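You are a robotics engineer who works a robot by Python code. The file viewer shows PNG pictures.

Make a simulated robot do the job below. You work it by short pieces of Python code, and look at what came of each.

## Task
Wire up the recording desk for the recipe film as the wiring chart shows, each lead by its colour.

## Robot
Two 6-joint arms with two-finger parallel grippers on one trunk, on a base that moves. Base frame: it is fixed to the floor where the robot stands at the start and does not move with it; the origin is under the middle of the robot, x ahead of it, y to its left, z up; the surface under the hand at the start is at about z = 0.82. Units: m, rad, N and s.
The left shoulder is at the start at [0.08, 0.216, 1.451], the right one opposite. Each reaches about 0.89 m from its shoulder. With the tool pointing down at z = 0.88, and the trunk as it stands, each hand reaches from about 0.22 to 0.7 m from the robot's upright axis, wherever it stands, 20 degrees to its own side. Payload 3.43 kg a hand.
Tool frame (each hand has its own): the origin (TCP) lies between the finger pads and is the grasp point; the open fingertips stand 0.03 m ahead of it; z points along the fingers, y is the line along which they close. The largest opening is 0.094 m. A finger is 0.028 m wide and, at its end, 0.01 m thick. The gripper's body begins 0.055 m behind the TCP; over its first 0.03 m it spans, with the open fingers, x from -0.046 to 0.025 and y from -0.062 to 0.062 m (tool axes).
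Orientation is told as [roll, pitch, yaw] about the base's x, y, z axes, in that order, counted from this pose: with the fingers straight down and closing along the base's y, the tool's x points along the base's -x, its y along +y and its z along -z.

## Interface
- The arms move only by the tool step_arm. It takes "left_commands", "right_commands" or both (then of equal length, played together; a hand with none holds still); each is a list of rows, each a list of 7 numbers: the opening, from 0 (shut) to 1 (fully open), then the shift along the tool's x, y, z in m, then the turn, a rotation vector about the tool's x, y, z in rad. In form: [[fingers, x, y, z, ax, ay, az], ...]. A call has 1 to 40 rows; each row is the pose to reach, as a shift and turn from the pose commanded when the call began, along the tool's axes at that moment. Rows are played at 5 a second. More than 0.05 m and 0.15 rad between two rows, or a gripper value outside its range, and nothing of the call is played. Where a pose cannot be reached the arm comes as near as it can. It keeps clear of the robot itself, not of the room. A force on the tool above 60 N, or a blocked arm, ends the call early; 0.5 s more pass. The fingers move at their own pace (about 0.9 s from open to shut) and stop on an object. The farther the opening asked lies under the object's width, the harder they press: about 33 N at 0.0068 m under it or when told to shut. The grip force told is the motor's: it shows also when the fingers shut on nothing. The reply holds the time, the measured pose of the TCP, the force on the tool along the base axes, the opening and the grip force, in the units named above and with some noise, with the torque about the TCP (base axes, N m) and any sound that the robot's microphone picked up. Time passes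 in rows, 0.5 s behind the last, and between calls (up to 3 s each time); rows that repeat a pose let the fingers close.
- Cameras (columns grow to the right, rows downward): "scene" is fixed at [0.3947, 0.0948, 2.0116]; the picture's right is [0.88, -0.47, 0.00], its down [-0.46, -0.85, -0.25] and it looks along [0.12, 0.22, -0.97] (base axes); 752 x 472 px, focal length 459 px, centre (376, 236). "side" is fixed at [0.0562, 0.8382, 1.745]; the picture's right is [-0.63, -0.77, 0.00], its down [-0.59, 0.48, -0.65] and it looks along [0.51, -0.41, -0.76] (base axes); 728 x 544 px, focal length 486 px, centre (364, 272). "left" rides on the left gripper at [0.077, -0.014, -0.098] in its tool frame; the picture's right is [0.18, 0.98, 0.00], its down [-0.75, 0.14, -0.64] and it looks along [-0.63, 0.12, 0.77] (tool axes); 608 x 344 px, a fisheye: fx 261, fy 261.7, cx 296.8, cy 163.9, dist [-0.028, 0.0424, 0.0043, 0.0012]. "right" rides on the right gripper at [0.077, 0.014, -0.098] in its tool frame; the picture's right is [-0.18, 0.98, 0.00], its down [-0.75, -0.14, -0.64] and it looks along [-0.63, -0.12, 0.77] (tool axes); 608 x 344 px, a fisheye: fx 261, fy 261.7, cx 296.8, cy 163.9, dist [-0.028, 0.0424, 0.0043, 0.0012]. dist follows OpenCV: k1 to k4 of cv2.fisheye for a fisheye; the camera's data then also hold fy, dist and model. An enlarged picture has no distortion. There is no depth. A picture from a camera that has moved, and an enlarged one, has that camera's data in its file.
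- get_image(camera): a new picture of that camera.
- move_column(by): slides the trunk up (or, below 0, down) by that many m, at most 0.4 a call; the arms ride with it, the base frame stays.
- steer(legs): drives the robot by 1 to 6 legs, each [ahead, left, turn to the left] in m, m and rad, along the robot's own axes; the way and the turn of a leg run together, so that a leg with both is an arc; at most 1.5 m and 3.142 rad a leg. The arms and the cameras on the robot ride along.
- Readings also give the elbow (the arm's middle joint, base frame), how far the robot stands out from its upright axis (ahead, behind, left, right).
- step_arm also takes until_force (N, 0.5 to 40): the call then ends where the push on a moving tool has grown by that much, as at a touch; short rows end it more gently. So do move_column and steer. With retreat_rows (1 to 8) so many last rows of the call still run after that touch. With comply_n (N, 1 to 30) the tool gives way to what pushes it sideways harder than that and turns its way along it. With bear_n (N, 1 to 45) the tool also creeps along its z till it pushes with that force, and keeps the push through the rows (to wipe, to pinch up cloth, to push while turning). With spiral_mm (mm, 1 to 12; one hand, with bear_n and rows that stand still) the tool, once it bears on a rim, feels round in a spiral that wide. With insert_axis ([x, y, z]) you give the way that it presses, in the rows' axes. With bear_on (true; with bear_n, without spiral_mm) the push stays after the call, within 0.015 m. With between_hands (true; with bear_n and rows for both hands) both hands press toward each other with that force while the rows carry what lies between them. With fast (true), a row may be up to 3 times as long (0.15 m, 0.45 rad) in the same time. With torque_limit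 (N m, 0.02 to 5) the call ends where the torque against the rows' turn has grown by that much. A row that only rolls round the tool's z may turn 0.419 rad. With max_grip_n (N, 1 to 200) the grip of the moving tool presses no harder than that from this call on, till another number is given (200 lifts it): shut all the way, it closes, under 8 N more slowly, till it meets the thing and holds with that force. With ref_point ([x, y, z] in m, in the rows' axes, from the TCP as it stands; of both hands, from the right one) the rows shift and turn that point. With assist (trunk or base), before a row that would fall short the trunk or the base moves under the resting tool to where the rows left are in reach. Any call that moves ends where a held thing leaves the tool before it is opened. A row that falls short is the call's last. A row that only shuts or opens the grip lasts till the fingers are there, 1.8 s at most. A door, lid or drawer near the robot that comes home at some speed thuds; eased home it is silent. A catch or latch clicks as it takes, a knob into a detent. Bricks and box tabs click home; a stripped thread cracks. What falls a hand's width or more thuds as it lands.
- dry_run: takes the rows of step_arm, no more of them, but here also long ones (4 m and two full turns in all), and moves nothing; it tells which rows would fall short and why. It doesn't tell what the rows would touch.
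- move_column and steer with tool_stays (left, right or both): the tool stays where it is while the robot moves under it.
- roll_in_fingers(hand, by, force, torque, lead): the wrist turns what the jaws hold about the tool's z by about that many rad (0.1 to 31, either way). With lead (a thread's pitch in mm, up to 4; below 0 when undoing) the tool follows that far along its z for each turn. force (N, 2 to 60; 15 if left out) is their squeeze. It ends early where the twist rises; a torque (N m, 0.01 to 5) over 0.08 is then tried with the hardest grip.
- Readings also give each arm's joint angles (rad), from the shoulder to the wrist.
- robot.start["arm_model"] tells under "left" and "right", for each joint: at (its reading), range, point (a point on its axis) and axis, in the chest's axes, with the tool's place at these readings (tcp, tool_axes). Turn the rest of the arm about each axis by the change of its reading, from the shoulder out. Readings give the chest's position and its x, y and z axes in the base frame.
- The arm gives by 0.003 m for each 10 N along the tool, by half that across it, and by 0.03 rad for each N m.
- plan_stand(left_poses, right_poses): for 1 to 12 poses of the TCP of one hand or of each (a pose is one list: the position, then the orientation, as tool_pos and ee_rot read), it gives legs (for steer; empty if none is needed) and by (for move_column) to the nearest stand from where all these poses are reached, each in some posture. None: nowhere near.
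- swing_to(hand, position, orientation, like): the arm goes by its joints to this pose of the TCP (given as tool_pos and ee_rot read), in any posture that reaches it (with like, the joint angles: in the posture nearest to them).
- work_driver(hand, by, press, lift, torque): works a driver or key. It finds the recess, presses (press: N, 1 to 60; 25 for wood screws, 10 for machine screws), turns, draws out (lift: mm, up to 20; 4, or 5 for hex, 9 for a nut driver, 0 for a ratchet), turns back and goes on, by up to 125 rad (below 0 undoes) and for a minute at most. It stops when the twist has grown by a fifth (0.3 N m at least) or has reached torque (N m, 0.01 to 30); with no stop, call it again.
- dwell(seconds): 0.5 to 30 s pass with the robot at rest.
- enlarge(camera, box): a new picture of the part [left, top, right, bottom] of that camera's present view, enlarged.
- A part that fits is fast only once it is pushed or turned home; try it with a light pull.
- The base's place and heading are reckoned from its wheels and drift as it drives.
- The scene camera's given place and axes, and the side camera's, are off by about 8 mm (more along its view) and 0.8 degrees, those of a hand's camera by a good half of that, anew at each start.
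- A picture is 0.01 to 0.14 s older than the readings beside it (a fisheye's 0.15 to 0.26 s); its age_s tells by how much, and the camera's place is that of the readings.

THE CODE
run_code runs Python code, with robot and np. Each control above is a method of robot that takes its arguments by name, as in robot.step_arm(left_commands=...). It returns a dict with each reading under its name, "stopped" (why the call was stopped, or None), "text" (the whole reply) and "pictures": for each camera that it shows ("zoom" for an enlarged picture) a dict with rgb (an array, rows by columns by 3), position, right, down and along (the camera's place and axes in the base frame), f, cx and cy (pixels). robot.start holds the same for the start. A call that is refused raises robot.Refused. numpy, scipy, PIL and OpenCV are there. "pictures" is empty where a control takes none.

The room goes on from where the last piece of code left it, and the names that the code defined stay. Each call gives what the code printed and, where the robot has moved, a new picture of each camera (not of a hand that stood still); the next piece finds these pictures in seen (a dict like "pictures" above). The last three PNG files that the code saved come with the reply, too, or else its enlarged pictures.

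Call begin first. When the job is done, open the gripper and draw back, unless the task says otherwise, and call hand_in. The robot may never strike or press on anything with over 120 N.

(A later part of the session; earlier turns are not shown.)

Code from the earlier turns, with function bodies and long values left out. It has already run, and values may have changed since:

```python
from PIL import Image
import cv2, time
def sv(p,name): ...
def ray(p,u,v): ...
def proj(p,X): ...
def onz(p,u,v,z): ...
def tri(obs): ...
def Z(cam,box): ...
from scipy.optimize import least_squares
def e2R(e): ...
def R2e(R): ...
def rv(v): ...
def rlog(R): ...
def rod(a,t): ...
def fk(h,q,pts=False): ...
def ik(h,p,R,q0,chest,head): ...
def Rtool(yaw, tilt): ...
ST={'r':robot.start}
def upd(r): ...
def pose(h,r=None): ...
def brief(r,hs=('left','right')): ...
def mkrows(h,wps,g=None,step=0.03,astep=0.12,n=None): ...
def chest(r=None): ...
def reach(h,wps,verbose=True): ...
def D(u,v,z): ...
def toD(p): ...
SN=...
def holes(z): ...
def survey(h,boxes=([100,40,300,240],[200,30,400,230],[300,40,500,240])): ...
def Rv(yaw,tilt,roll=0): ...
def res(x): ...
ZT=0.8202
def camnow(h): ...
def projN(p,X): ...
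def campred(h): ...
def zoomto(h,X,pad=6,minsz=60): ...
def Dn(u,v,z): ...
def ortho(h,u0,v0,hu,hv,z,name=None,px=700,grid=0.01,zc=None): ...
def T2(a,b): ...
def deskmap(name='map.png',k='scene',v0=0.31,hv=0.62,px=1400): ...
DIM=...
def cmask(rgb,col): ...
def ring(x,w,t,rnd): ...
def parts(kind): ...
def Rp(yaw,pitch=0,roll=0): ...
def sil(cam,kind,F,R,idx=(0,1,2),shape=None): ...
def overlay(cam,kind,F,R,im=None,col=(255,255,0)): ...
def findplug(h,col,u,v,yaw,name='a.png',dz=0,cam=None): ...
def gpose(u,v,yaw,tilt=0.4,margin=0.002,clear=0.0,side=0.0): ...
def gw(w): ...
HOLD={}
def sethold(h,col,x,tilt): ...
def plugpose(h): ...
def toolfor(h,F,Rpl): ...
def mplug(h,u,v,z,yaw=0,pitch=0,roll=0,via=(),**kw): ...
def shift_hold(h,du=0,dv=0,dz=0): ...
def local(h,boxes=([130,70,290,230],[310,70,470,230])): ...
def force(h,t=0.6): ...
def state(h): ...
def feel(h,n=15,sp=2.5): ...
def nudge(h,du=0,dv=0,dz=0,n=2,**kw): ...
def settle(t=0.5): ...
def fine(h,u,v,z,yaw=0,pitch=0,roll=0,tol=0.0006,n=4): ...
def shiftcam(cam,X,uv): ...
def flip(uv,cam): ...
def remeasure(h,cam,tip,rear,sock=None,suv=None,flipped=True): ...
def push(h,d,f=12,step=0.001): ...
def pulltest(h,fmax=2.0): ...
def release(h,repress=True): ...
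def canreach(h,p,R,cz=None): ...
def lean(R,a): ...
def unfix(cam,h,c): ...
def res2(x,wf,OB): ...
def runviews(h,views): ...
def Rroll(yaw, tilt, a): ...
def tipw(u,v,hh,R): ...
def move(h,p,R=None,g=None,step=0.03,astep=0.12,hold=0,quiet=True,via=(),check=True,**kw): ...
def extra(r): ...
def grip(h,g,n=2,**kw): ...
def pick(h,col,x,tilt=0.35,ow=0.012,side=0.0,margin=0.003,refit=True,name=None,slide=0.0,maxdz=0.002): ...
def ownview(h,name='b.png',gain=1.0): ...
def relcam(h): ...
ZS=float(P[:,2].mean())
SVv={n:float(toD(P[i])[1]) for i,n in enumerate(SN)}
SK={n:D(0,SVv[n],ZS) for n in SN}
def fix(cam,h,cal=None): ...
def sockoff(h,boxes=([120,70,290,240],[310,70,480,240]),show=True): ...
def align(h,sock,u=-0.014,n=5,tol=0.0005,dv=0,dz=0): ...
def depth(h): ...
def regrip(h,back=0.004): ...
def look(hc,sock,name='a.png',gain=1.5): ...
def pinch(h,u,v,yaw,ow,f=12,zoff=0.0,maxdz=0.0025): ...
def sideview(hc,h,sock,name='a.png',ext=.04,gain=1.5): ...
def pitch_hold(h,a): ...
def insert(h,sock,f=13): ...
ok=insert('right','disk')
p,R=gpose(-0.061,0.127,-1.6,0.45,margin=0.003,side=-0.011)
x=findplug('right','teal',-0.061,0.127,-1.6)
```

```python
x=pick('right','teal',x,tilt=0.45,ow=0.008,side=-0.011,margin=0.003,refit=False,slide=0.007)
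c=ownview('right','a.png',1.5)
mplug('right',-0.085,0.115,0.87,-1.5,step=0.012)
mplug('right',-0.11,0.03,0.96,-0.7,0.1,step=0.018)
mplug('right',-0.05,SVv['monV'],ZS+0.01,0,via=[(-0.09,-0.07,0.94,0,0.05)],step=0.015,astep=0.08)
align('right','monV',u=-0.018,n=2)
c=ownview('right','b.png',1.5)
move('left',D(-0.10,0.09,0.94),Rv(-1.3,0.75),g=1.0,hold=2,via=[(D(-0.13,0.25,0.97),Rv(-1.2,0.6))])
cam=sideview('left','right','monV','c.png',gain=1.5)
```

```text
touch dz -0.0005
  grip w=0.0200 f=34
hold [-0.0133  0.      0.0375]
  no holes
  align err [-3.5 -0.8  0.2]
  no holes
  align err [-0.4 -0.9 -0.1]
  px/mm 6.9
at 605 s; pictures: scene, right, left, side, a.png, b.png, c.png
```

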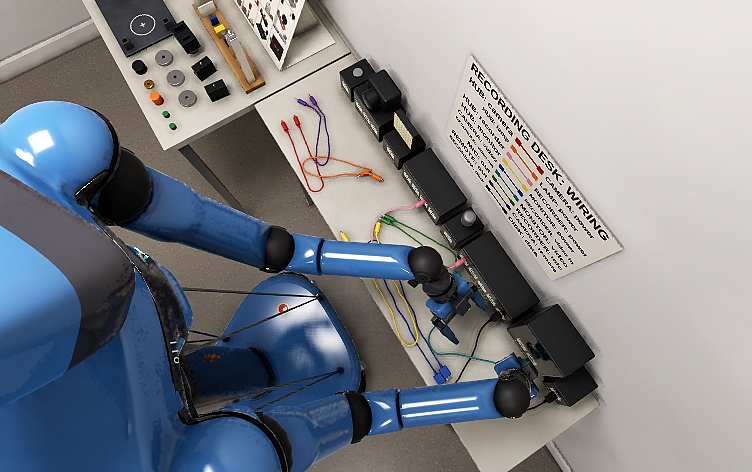

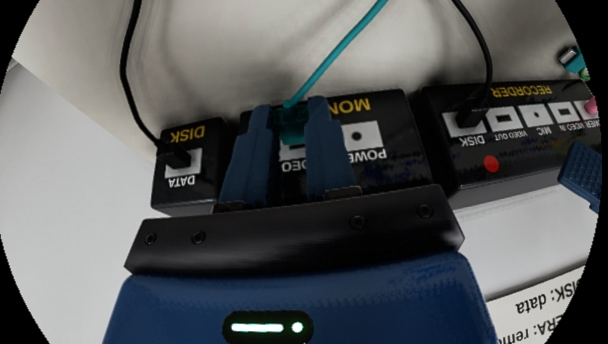

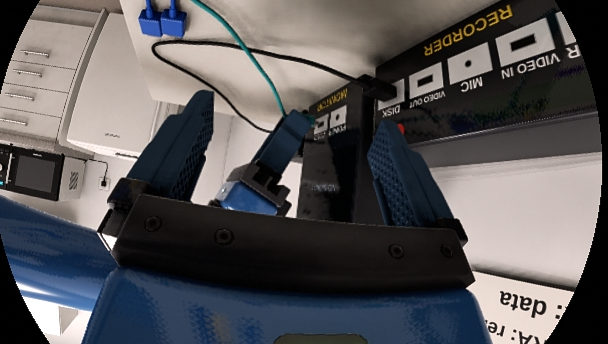

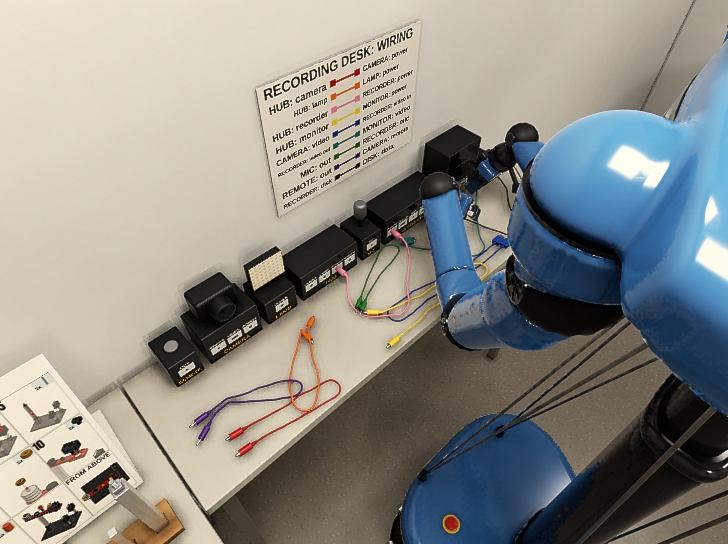

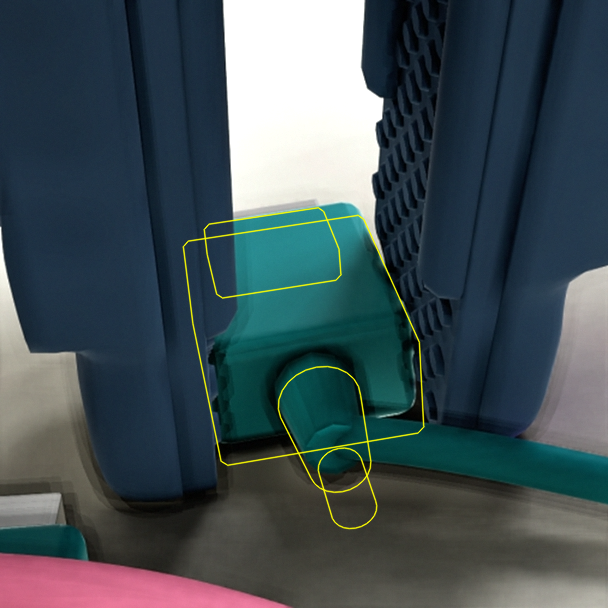

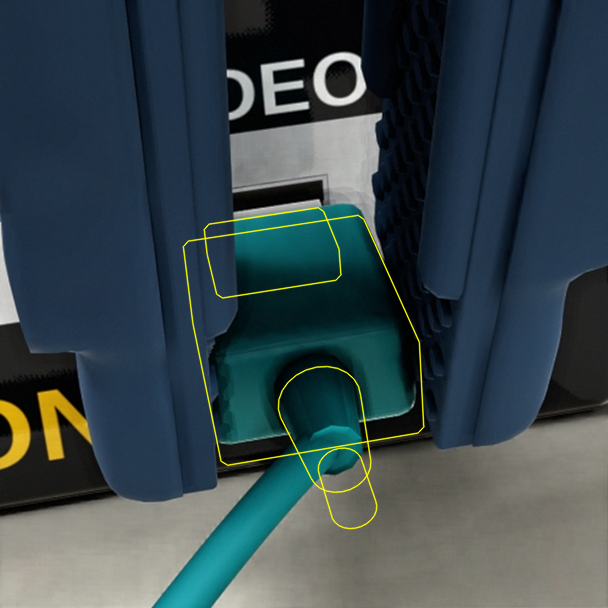

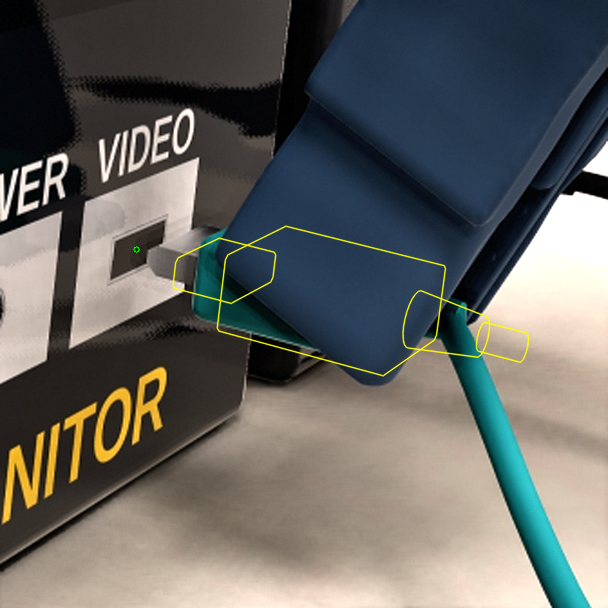

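```python
SKIND=dict(remote='jack',camR='jack',camV='hdmi',camP='barrel',lamp='barrel',hubC='barrel',hubL='barrel',hubR='barrel',hubM='barrel',mic='jack',recP='barrel',recVI='hdmi',recM='jack',recVO='hdmi',recD='usb',monP='barrel',monV='hdmi',disk='usb')
HS={'jack':(.0047,.0047),'barrel':(.0067,.0067),'hdmi':(.0155,.006),'usb':(.0135,.006)}
DONE={'recP','hubR','recD','disk'}
def holes2(z):
    g=cv2.GaussianBlur(z['rgb'].astype(float).min(2),(0,0),0.7); out={}
    for th in (90,65):
        cs,hi=cv2.findContours((g>th).astype(np.uint8),cv2.RETR_CCOMP,cv2.CHAIN_APPROX_NONE)
        if hi is None: continue
        for i,c in enumerate(cs):
            if hi[0][i][3]<0 or not(20<cv2.contourArea(c)<8000): continue
            if cv2.contourArea(c)/cv2.contourArea(cv2.convexHull(c))<0.9: continue
            Q=[]
            for q in c[::max(1,len(c)//40),0]:
                o,d=ray(z,*q); od=toD(o); dd=toD(o+d)-od; Q.append((od-dd*od[0]/dd[0])[1:])
            Q=np.array(Q); m=(Q.max(0)+Q.min(0))/2; sz=Q.max(0)-Q.min(0)
            n=min(SN,key=lambda n:abs(SVv[n]-m[0]))
            if n in DONE or n in out or abs(m[0]-SVv[n])>0.008 or abs(m[1]-ZS)>0.005: continue
            if np.abs(sz-HS[SKIND[n]]).max()>0.0022: continue
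            M=cv2.moments(c); out[n]=np.array([M['m10']/M['m00'],M['m01']/M['m00']])
    return out
def sockoff(h,show=True):
    c=fix(campred(h),h); ob=[]
    cand=[(n,proj(c,SK[n])) for n in SN if n not in DONE and np.linalg.norm(SK[n]-c['position'])<0.3]
    cand=[(n,q) for n,q in cand if 40<q[0]<570 and 10<q[1]<220]
    for side in (0,1):
        g=sorted([q for n,q in cand if (q[0]>295)==side and abs(q[0]-295)>20],key=lambda q:abs(q[0]-295))
        if not g: continue
        g=[q for q in g if abs(q[0]-g[0][0])<125]; m=(np.min(g,0)+np.max(g,0))/2
        x0_=int(np.clip(m[0]-85,0,438)); y0_=int(np.clip(m[1]-85,0,174))
        z=fix(Z(h,[x0_,y0_,x0_+170,y0_+170]),h)
        for n,q in holes2(z).items(): ob.append((n,*ray(z,*q)))
    if not ob: print('  no holes'); return None
    f=lambda t: np.r_[np.concatenate([np.cross(SK[n]+t-o,d)/0.0004 for n,o,d in ob]),t/0.002]
    s_=least_squares(f,np.zeros(3),x_scale=0.001); t=Rp(0).T@s_.x
    if show: print('  sockoff mm',(t*1000).round(1),[o[0] for o in ob],'res %.1f'%(np.abs(s_.fun[:-3]).max()*.4))
    return t
def sideview(hc,h,sock,name='a.png',ext=.04,gain=1.5):
    settle(0.5); tt=Rp(0)@ST['t']
    F,Rl=plugpose(h); F=F-tt; cam=zoomto(hc,[F+[a,0,b] for a in(-ext,ext*.7) for b in(-.015,.015)],minsz=40)
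    im=np.clip(cam['rgb']*gain,0,255).astype(np.uint8); hs=holes2(cam)
    if hs: n=min(hs,key=lambda n:abs(SVv[n]-SVv[sock])); cam=shiftcam(cam,SK[n],hs[n]); print('  anchored on',n)
    im=overlay(cam,HOLD[h]['kind'],F,Rl,im=im); uv=proj(cam,SK[sock]); cv2.circle(im,tuple(int(round(a)) for a in uv),3,(0,255,0),1)
    print('  px/mm %.1f'%(cam['f']/np.linalg.norm(F-cam['position'])/1000))
    Image.fromarray(im[::-1,::-1]).save(name); return cam
shift_hold('right',0.0033,0,-0.0002); pitch_hold('right',-0.025)
ok=insert('right','monV'); print(ok)
cam=sideview('left','right','monV','c.png')
```

```text
sockoff mm [-0.5  0.3 -0.8] ['monP'] res 0.0
  align err [-0.6  0.1  2.4]
  align err [-0.5 -0.2  0.7]
  align err [-0.4  1.  -0.1]
  align err [-0.8 -0.1  0.2]
  >> stopped in row 10 (right hand): the force on the tool changed by as much as was asked; the commanded pose now 
  plug u=-6.7 mm F [-2.6 -2.8 -1.4] w 0.0198
  >> heard: snap
  >> stopped in row 14 (right hand): the force on the tool changed by as much as was asked; the commanded pose now 
  plug u=1.1 mm F [-4.4 -0.6 -0.8] w 0.0198
True
  anchored on monP
  px/mm 6.8
at 619 s; pictures: scene, right, side, c.png
```

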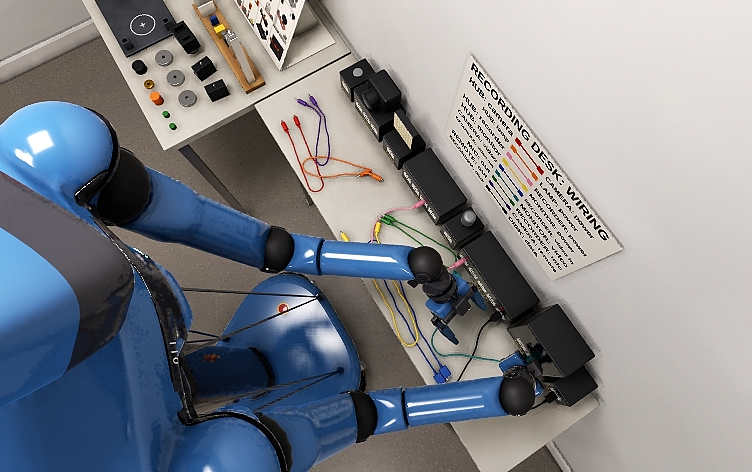

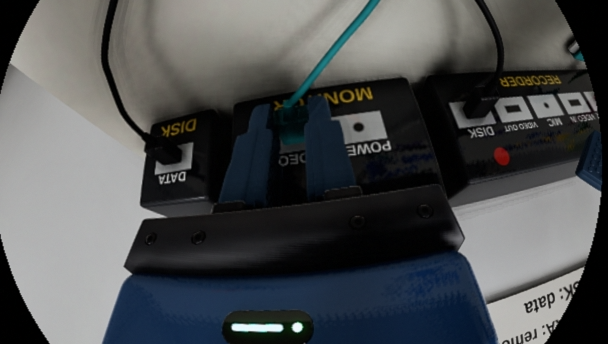

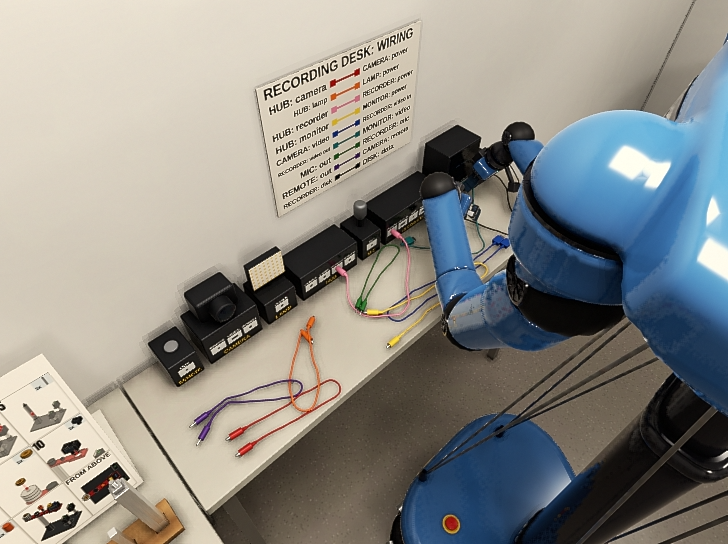

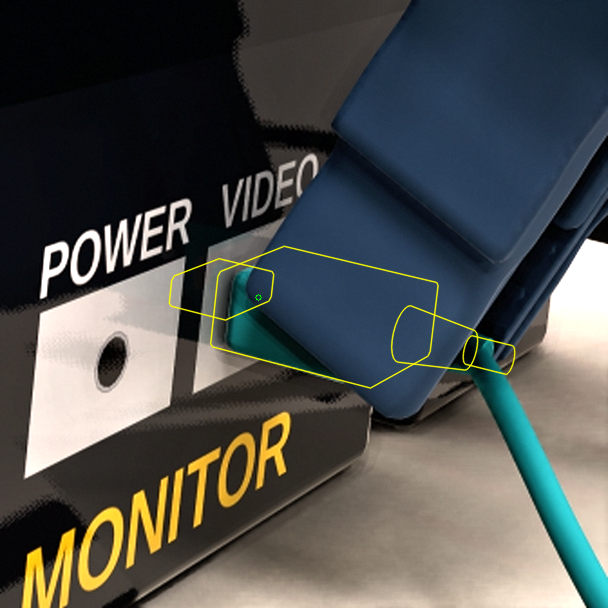

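```python
print(pulltest('right'))
release('right'); DONE.add('monV')
cam=look('left','monV',gain=1.5)
move('right',D(-0.15,-0.15,0.98),Rv(0,0.45))
move('left',D(-0.085,0.13,0.925),Rv(-1.4,0.15),g=gw(0.06),hold=2); settle()
o=ortho('left',-0.095,0.17,0.09,0.07,ZT+0.005,'b.png',grid=0.01,px=700)
move('left',D(-0.15,0.62,0.99),Rv(-0.3,0.5),via=[(D(-0.12,0.25,0.97),Rv(-1.2,0.4))])
_=ortho('scene',-0.13,0.18,0.15,0.33,ZT+0.003,'c.png',px=1100,grid=0.05)
```

```text
plug [  1.1 -80.7 860.1] F [-4.  -0.9  0.3] w 0.0198
  pull: F [ 2.9  1.  -1.5] moved mm -0.1
True
  grip w=0.0275 f=0
at 637 s; pictures: scene, right, left, side, a.png, b.png, c.png
```

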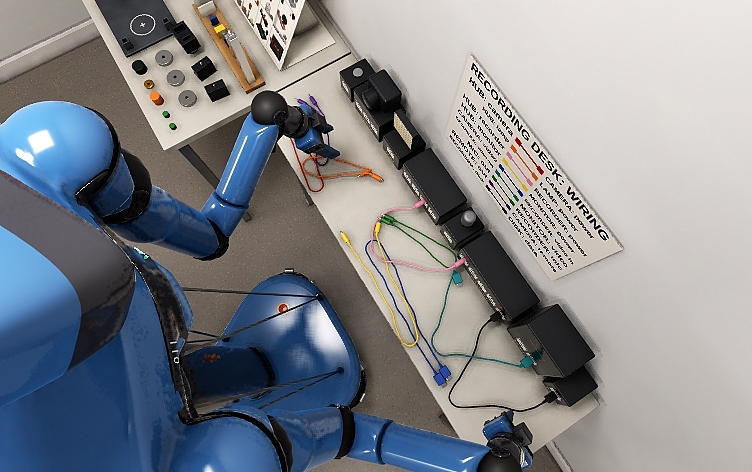

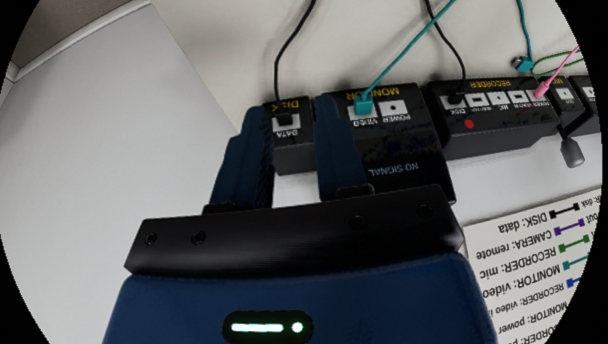

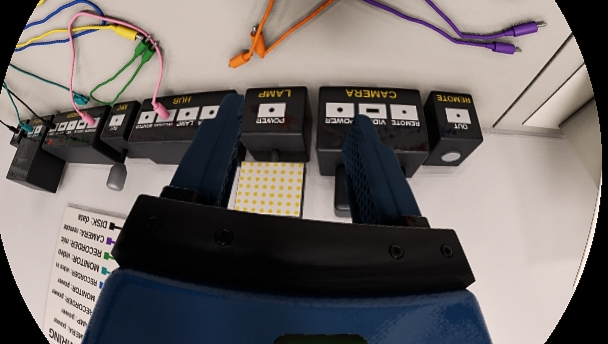

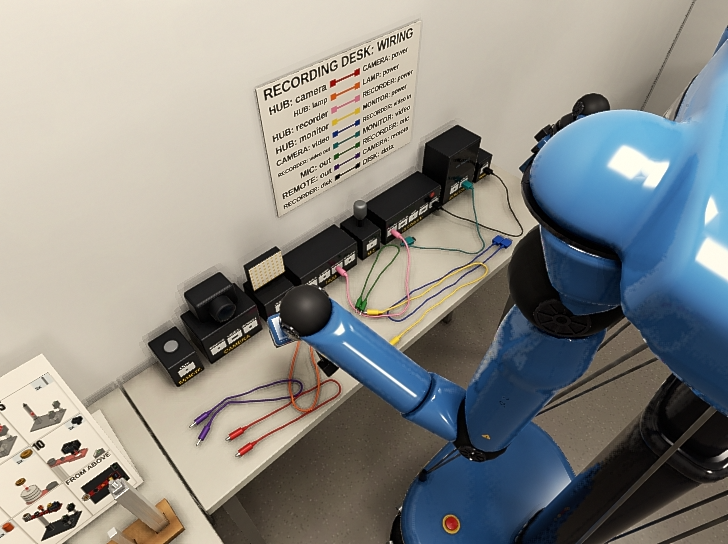

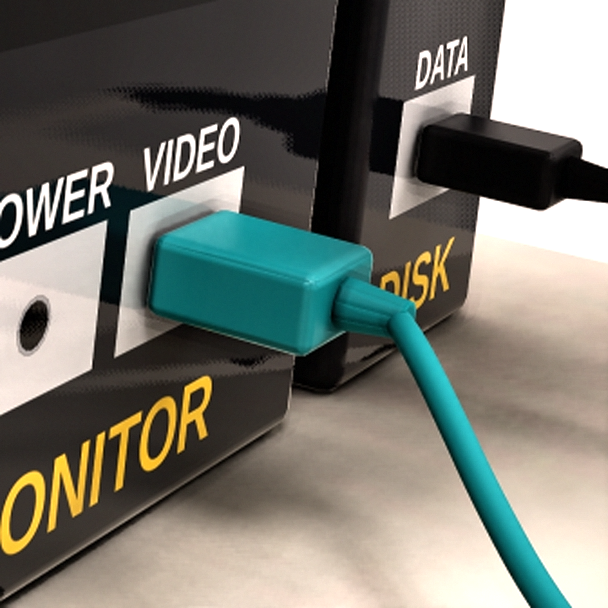

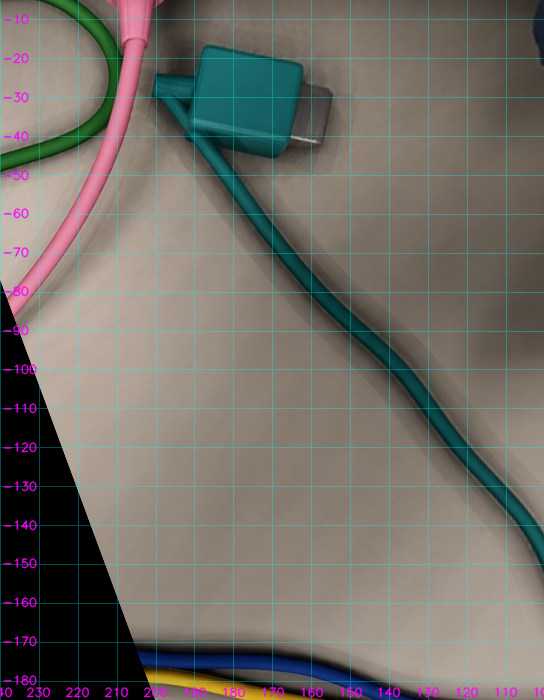

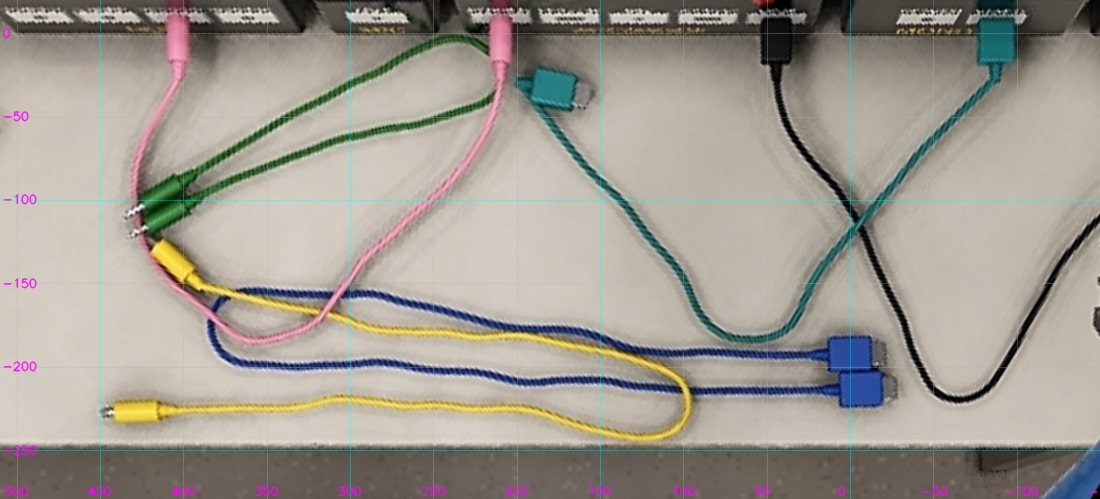

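```python
move('right',D(-0.14,0.017,0.91),Rv(-0.6,0.0),g=gw(0.022),hold=2,via=[(D(-0.14,-0.03,0.95),Rv(-0.4,0.2))]); settle()
o=ortho('right',-0.15,0.015,0.05,0.05,ZT+0.004,'b.png',grid=0.01,px=600)
```

```text
at 640 s; pictures: scene, right, side, b.png
```

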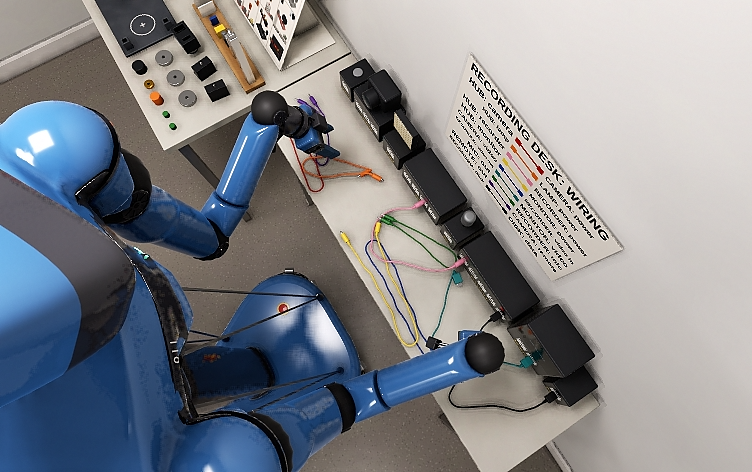

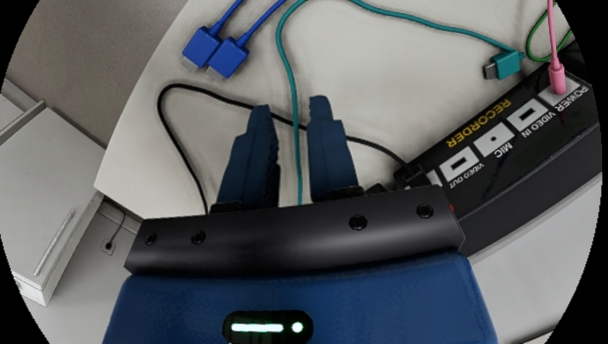

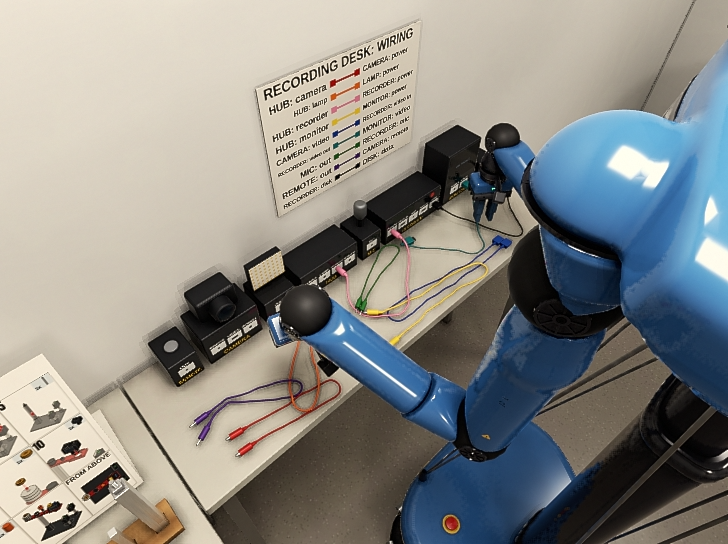

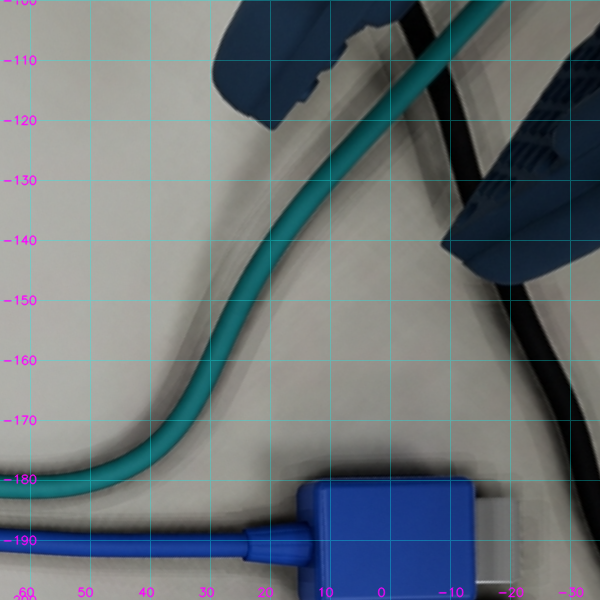

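```python
if pinch('right',-0.149,0.024,-0.5,0.018):
    move('right',D(-0.15,0.0,0.885),Rv(-0.5,0),step=0.012)
    r=move('right',D(-0.175,-0.10,0.88),Rv(-0.5,0),step=0.01); print(force('right'))
_=ortho('scene',-0.13,0.05,0.15,0.25,ZT+0.003,'c.png',px=900,grid=0.05)
```

```text
touch dz -0.0007
  grip w=0.0032 f=13
[ 0.2857 -0.2199  0.4   ]
at 651 s; pictures: scene, right, side, c.png
```

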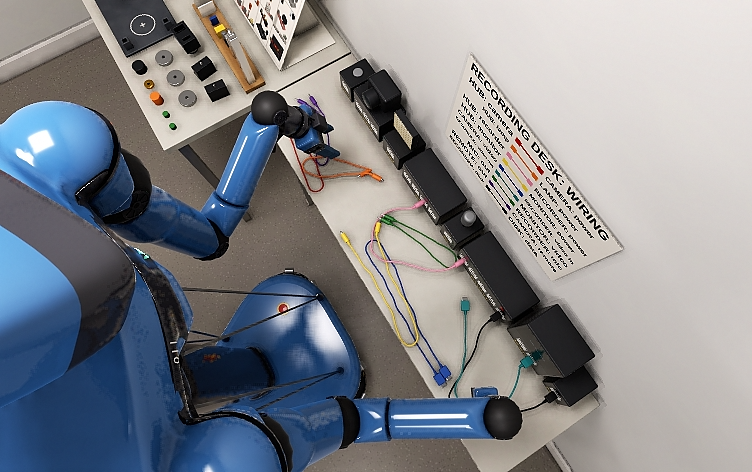

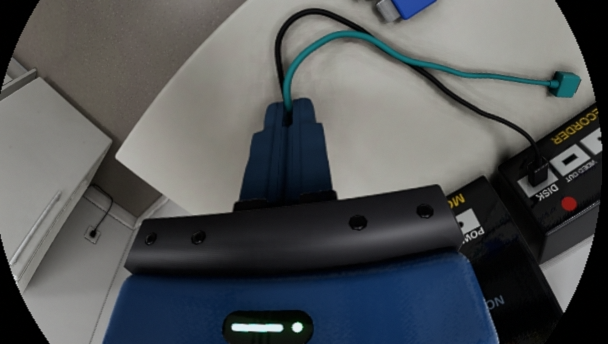

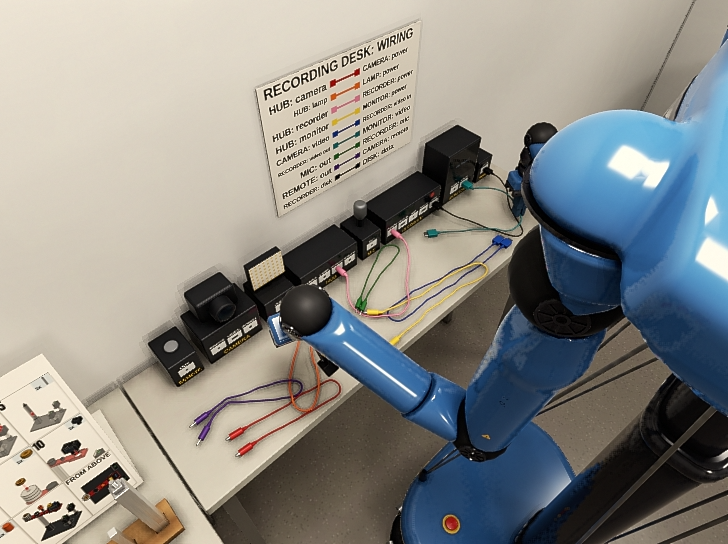

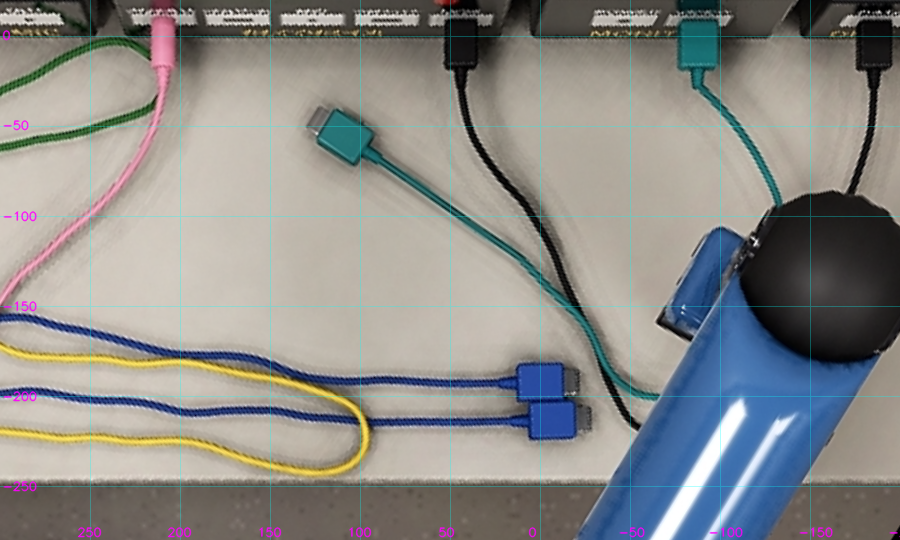

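```python
move('right',D(-0.165,-0.135,0.875),Rv(-0.5,0),step=0.008)
move('right',D(-0.165,-0.135,0.859),Rv(-0.5,0),step=0.005,until_force=3.5)
grip('right',gw(0.02),2,max_grip_n=200)
move('right',D(-0.16,-0.13,0.92),Rv(-0.4,0.1),step=0.015)
p,R=gpose(-0.06,0.10,1.0,0.42,margin=0.003,side=0.003)
move('right',p+[0,0,0.05],R,g=gw(0.04),via=[(D(-0.12,0.0,0.94),Rv(0.5,0.4))],hold=2); settle()
o=ortho('right',-0.07,0.09,0.05,0.05,ZT+0.0055,'b.png',grid=0.01,px=500)
x=findplug('right','teal',-0.06,0.10,1.0)
```

```text
grip w=0.0203 f=0
plug teal u,v,yaw [-0.0652  0.0884  1.0115] fill 0.955
at 659 s; pictures: scene, right, side, b.png, a.png
```

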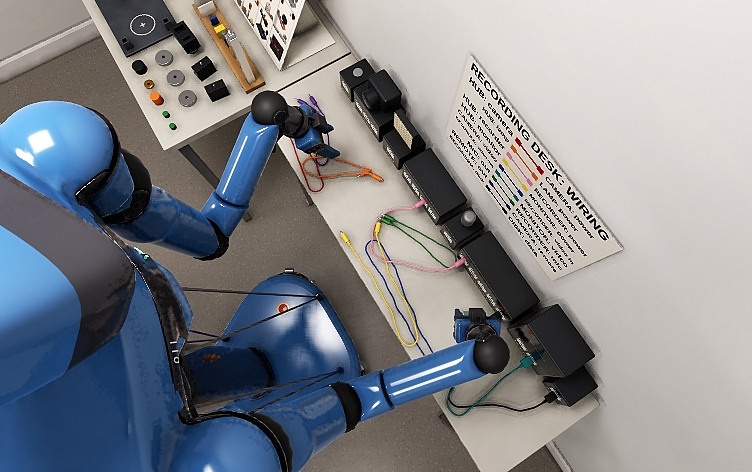

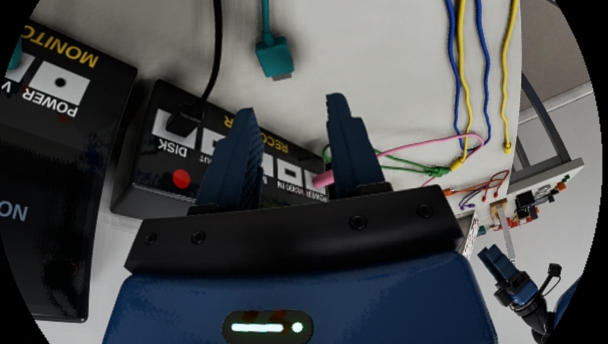

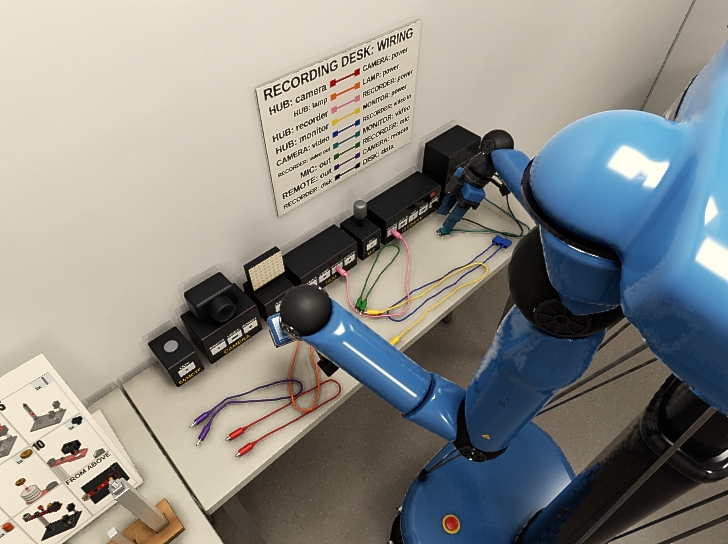

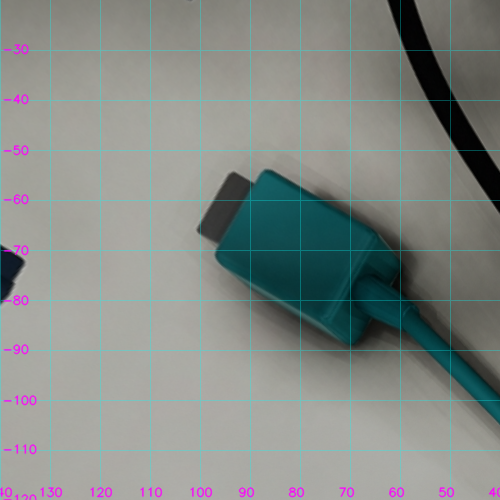

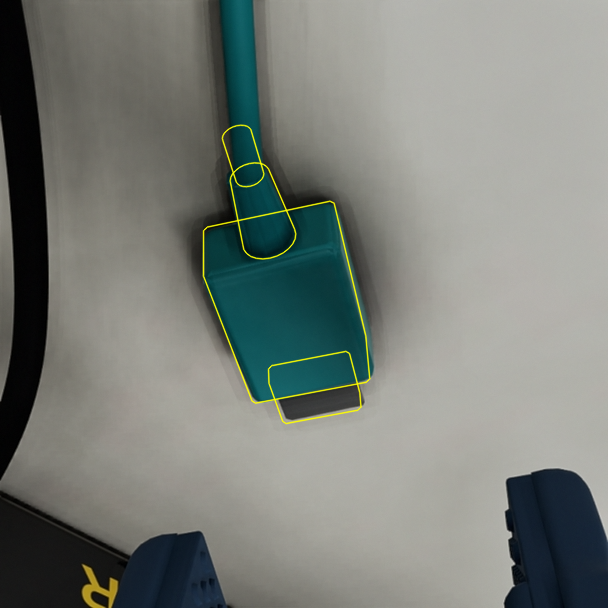

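```python
x=pick('right','teal',x,tilt=0.40,ow=0.009,margin=0.002,refit=True)
mplug('right',-0.07,0.09,0.87,0.9,step=0.012)
mplug('right',-0.035,SVv['recVO'],ZS+0.006,0,step=0.012,astep=0.08)
align('right','recVO',u=-0.018,n=2)
c=ownview('right','b.png',1.5)
move('left',D(-0.10,0.25,0.94),Rv(-1.25,0.7),g=1.0,hold=2,via=[(D(-0.13,0.4,0.97),Rv(-1.0,0.6))])
cam=sideview('left','right','recVO','c.png',gain=1.5)
```

```text
plug teal u,v,yaw [-0.0663  0.0857  1.0099] fill 0.937
touch dz 0.0009
  grip w=0.0199 f=33
hold [-0.0126  0.      0.0359]
  sockoff mm [ 0.7 -1.1 -1.7] ['monP', 'recM', 'recVI'] res 0.1
  align err [-3.9 -1.4  1.4]
  align err [-1.8 -0.3  1.5]
  anchored on recVO
  px/mm 7.0
at 676 s; pictures: scene, right, left, side, b.png, c.png
```

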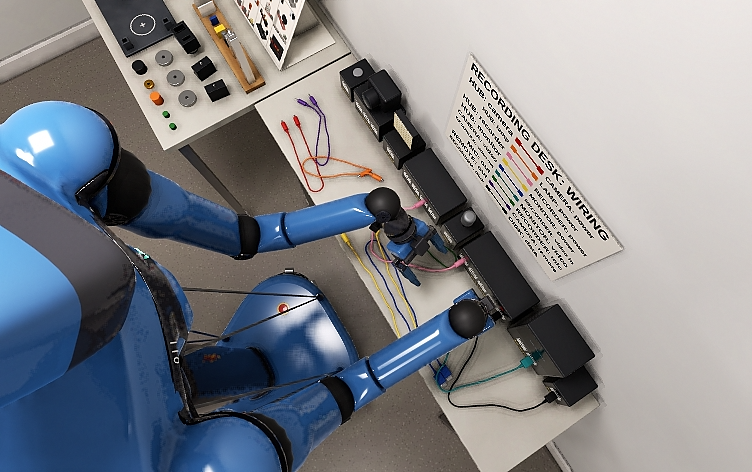

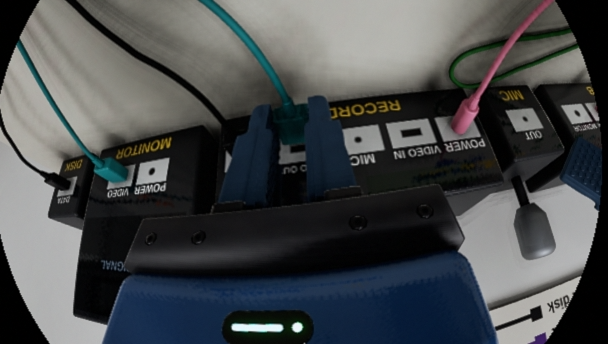

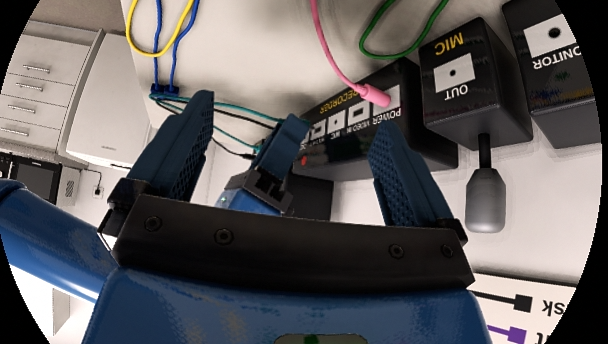

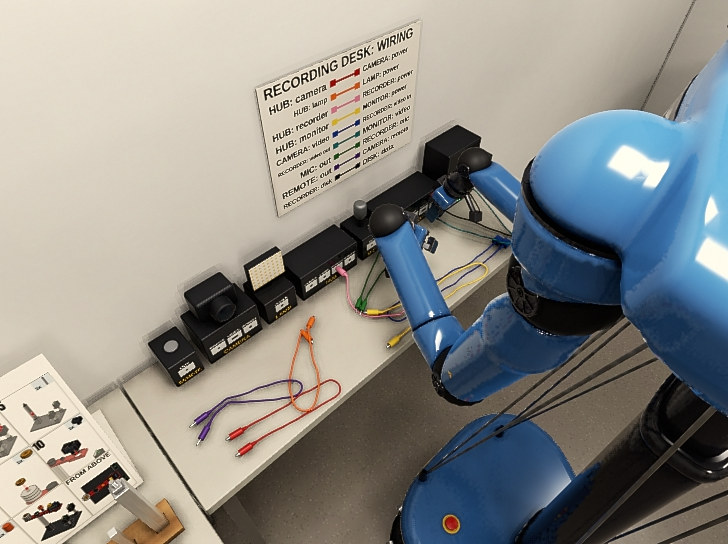

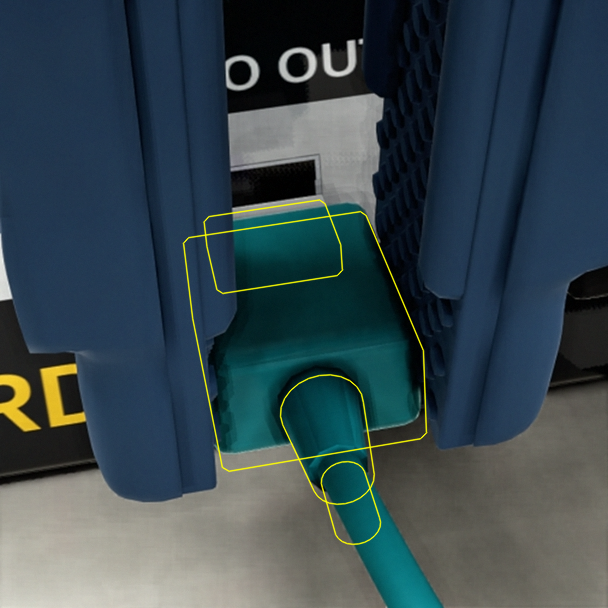

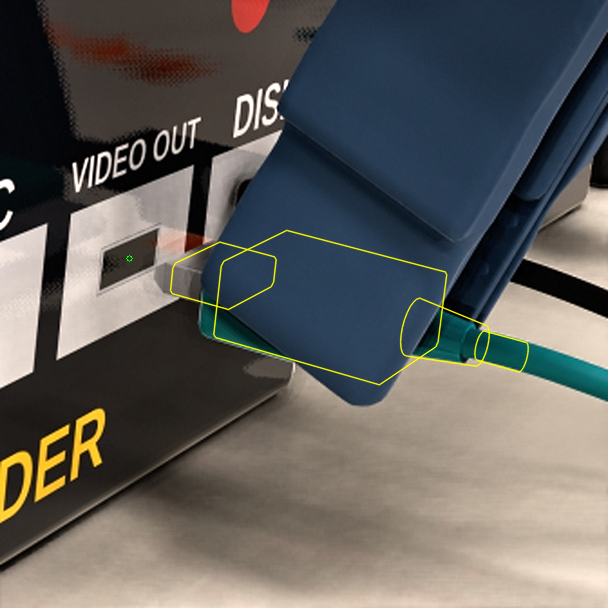

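```python
def finish(h,sock,hc=None,gain=1.5):
    ok=insert(h,sock); print('snap',ok)
    if ok:
        ok=pulltest(h); print('holds',ok)
    if ok:
        release(h); DONE.add(sock)
        if hc: look(hc,sock,gain=gain)
    elif hc: sideview(hc,h,sock,'c.png')
    return ok
shift_hold('right',0.0023,0,-0.0002); pitch_hold('right',-0.015)
ok=finish('right','recVO','left')
if ok:
    move('right',D(-0.15,-0.18,0.98),Rv(0,0.45))
    move('left',D(-0.15,0.62,0.99),Rv(-0.3,0.5))
    _=ortho('scene',-0.13,0.18,0.15,0.33,ZT+0.003,'c.png',px=1100,grid=0.05)
```

```text
sockoff mm [-0.7 -0.  -1.1] ['monP', 'recM', 'recVI'] res 0.1
  align err [-2.5  2.3  0.8]
  align err [-0.7  0.3  0.3]
  >> stopped in row 9 (right hand): the force on the tool changed by as much as was asked; the commanded pose now l
  plug u=-7.3 mm F [-3.1 -2.2  0.8] w 0.0199
  >> heard: snap
  >> stopped in row 15 (right hand): the force on the tool changed by as much as was asked; the commanded pose now 
  plug u=-0.5 mm F [-4.1 -1.6  0.2] w 0.0199
snap True
  plug [ -0.   86.7 858.8] F [-4.7 -1.8  1.1] w 0.0199
  pull: F [3.2 1.2 0.7] moved mm 0.0
holds True
  >> stopped in row 6 (right hand): the force on the tool changed by as much as was asked; the commanded pose now l
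  grip w=0.0280 f=0
at 702 s; pictures: scene, right, left, side, a.png, c.png
```

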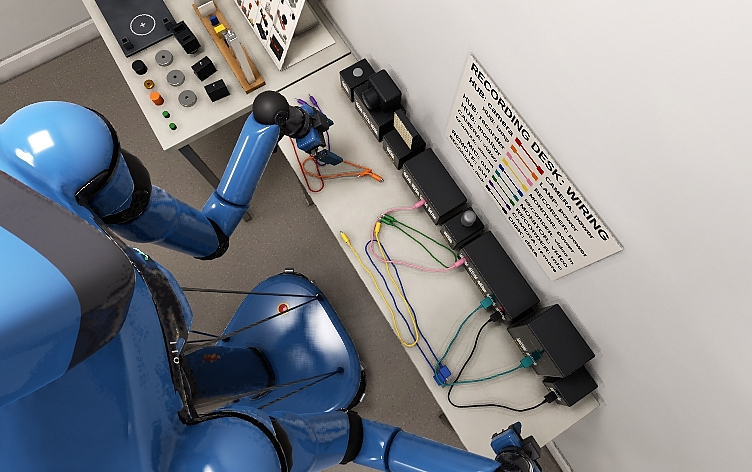

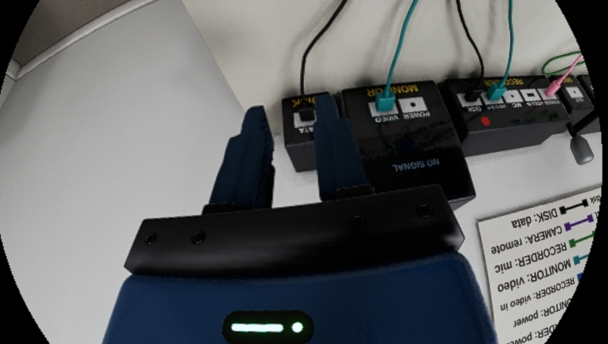

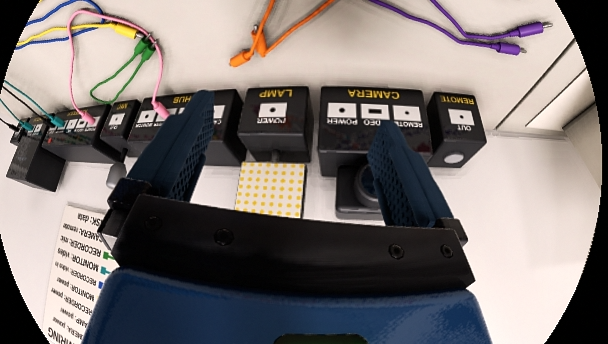

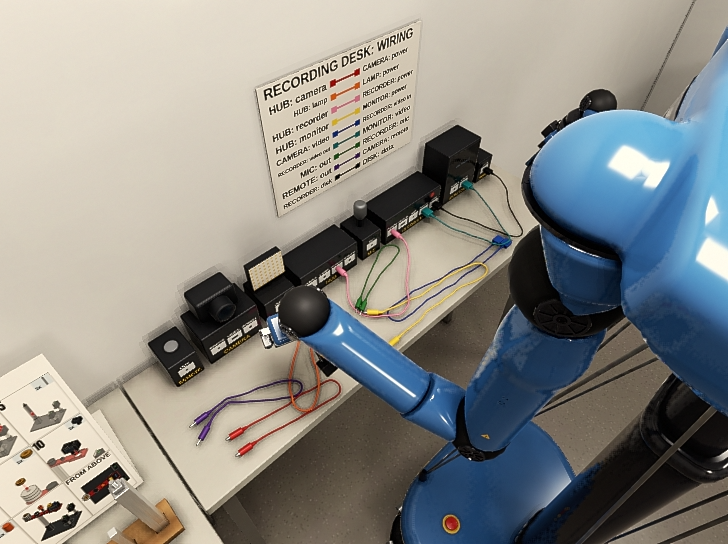

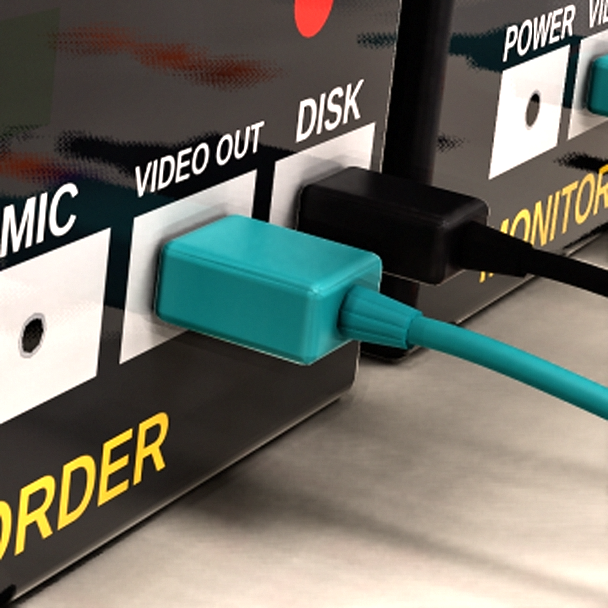

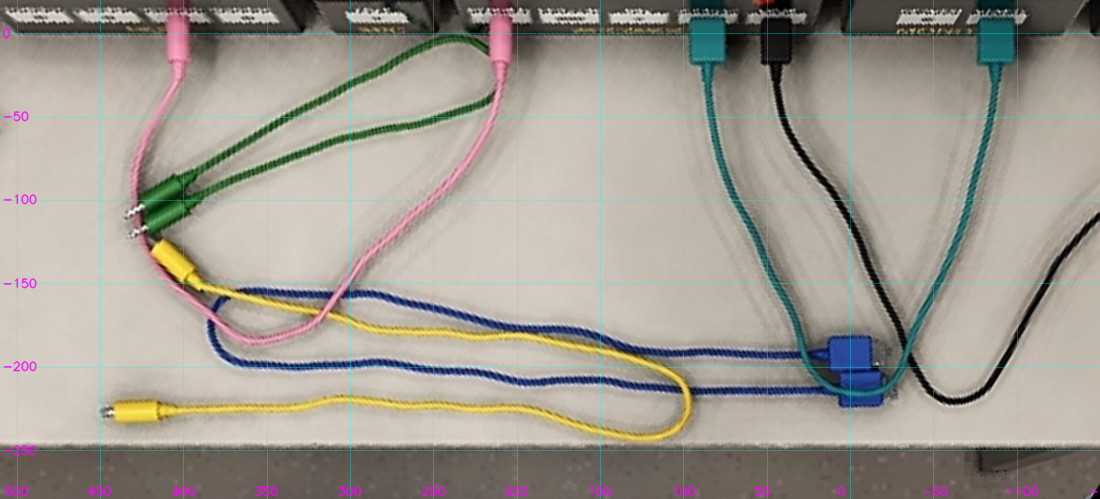

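```python
move('left',D(-0.075,0.50,0.925),Rv(-1.0,0.2),g=gw(0.05),hold=2); settle()
o=ortho('left',-0.085,0.54,0.05,0.05,ZT+0.0065,'b.png',grid=0.01,px=600)
x=findplug('left','orange',-0.058,0.517,-1.0)
```

```text
plug orange u,v,yaw [-0.0543  0.5188 -1.0384] fill 0.975
at 705 s; pictures: scene, left, side, b.png, a.png
```

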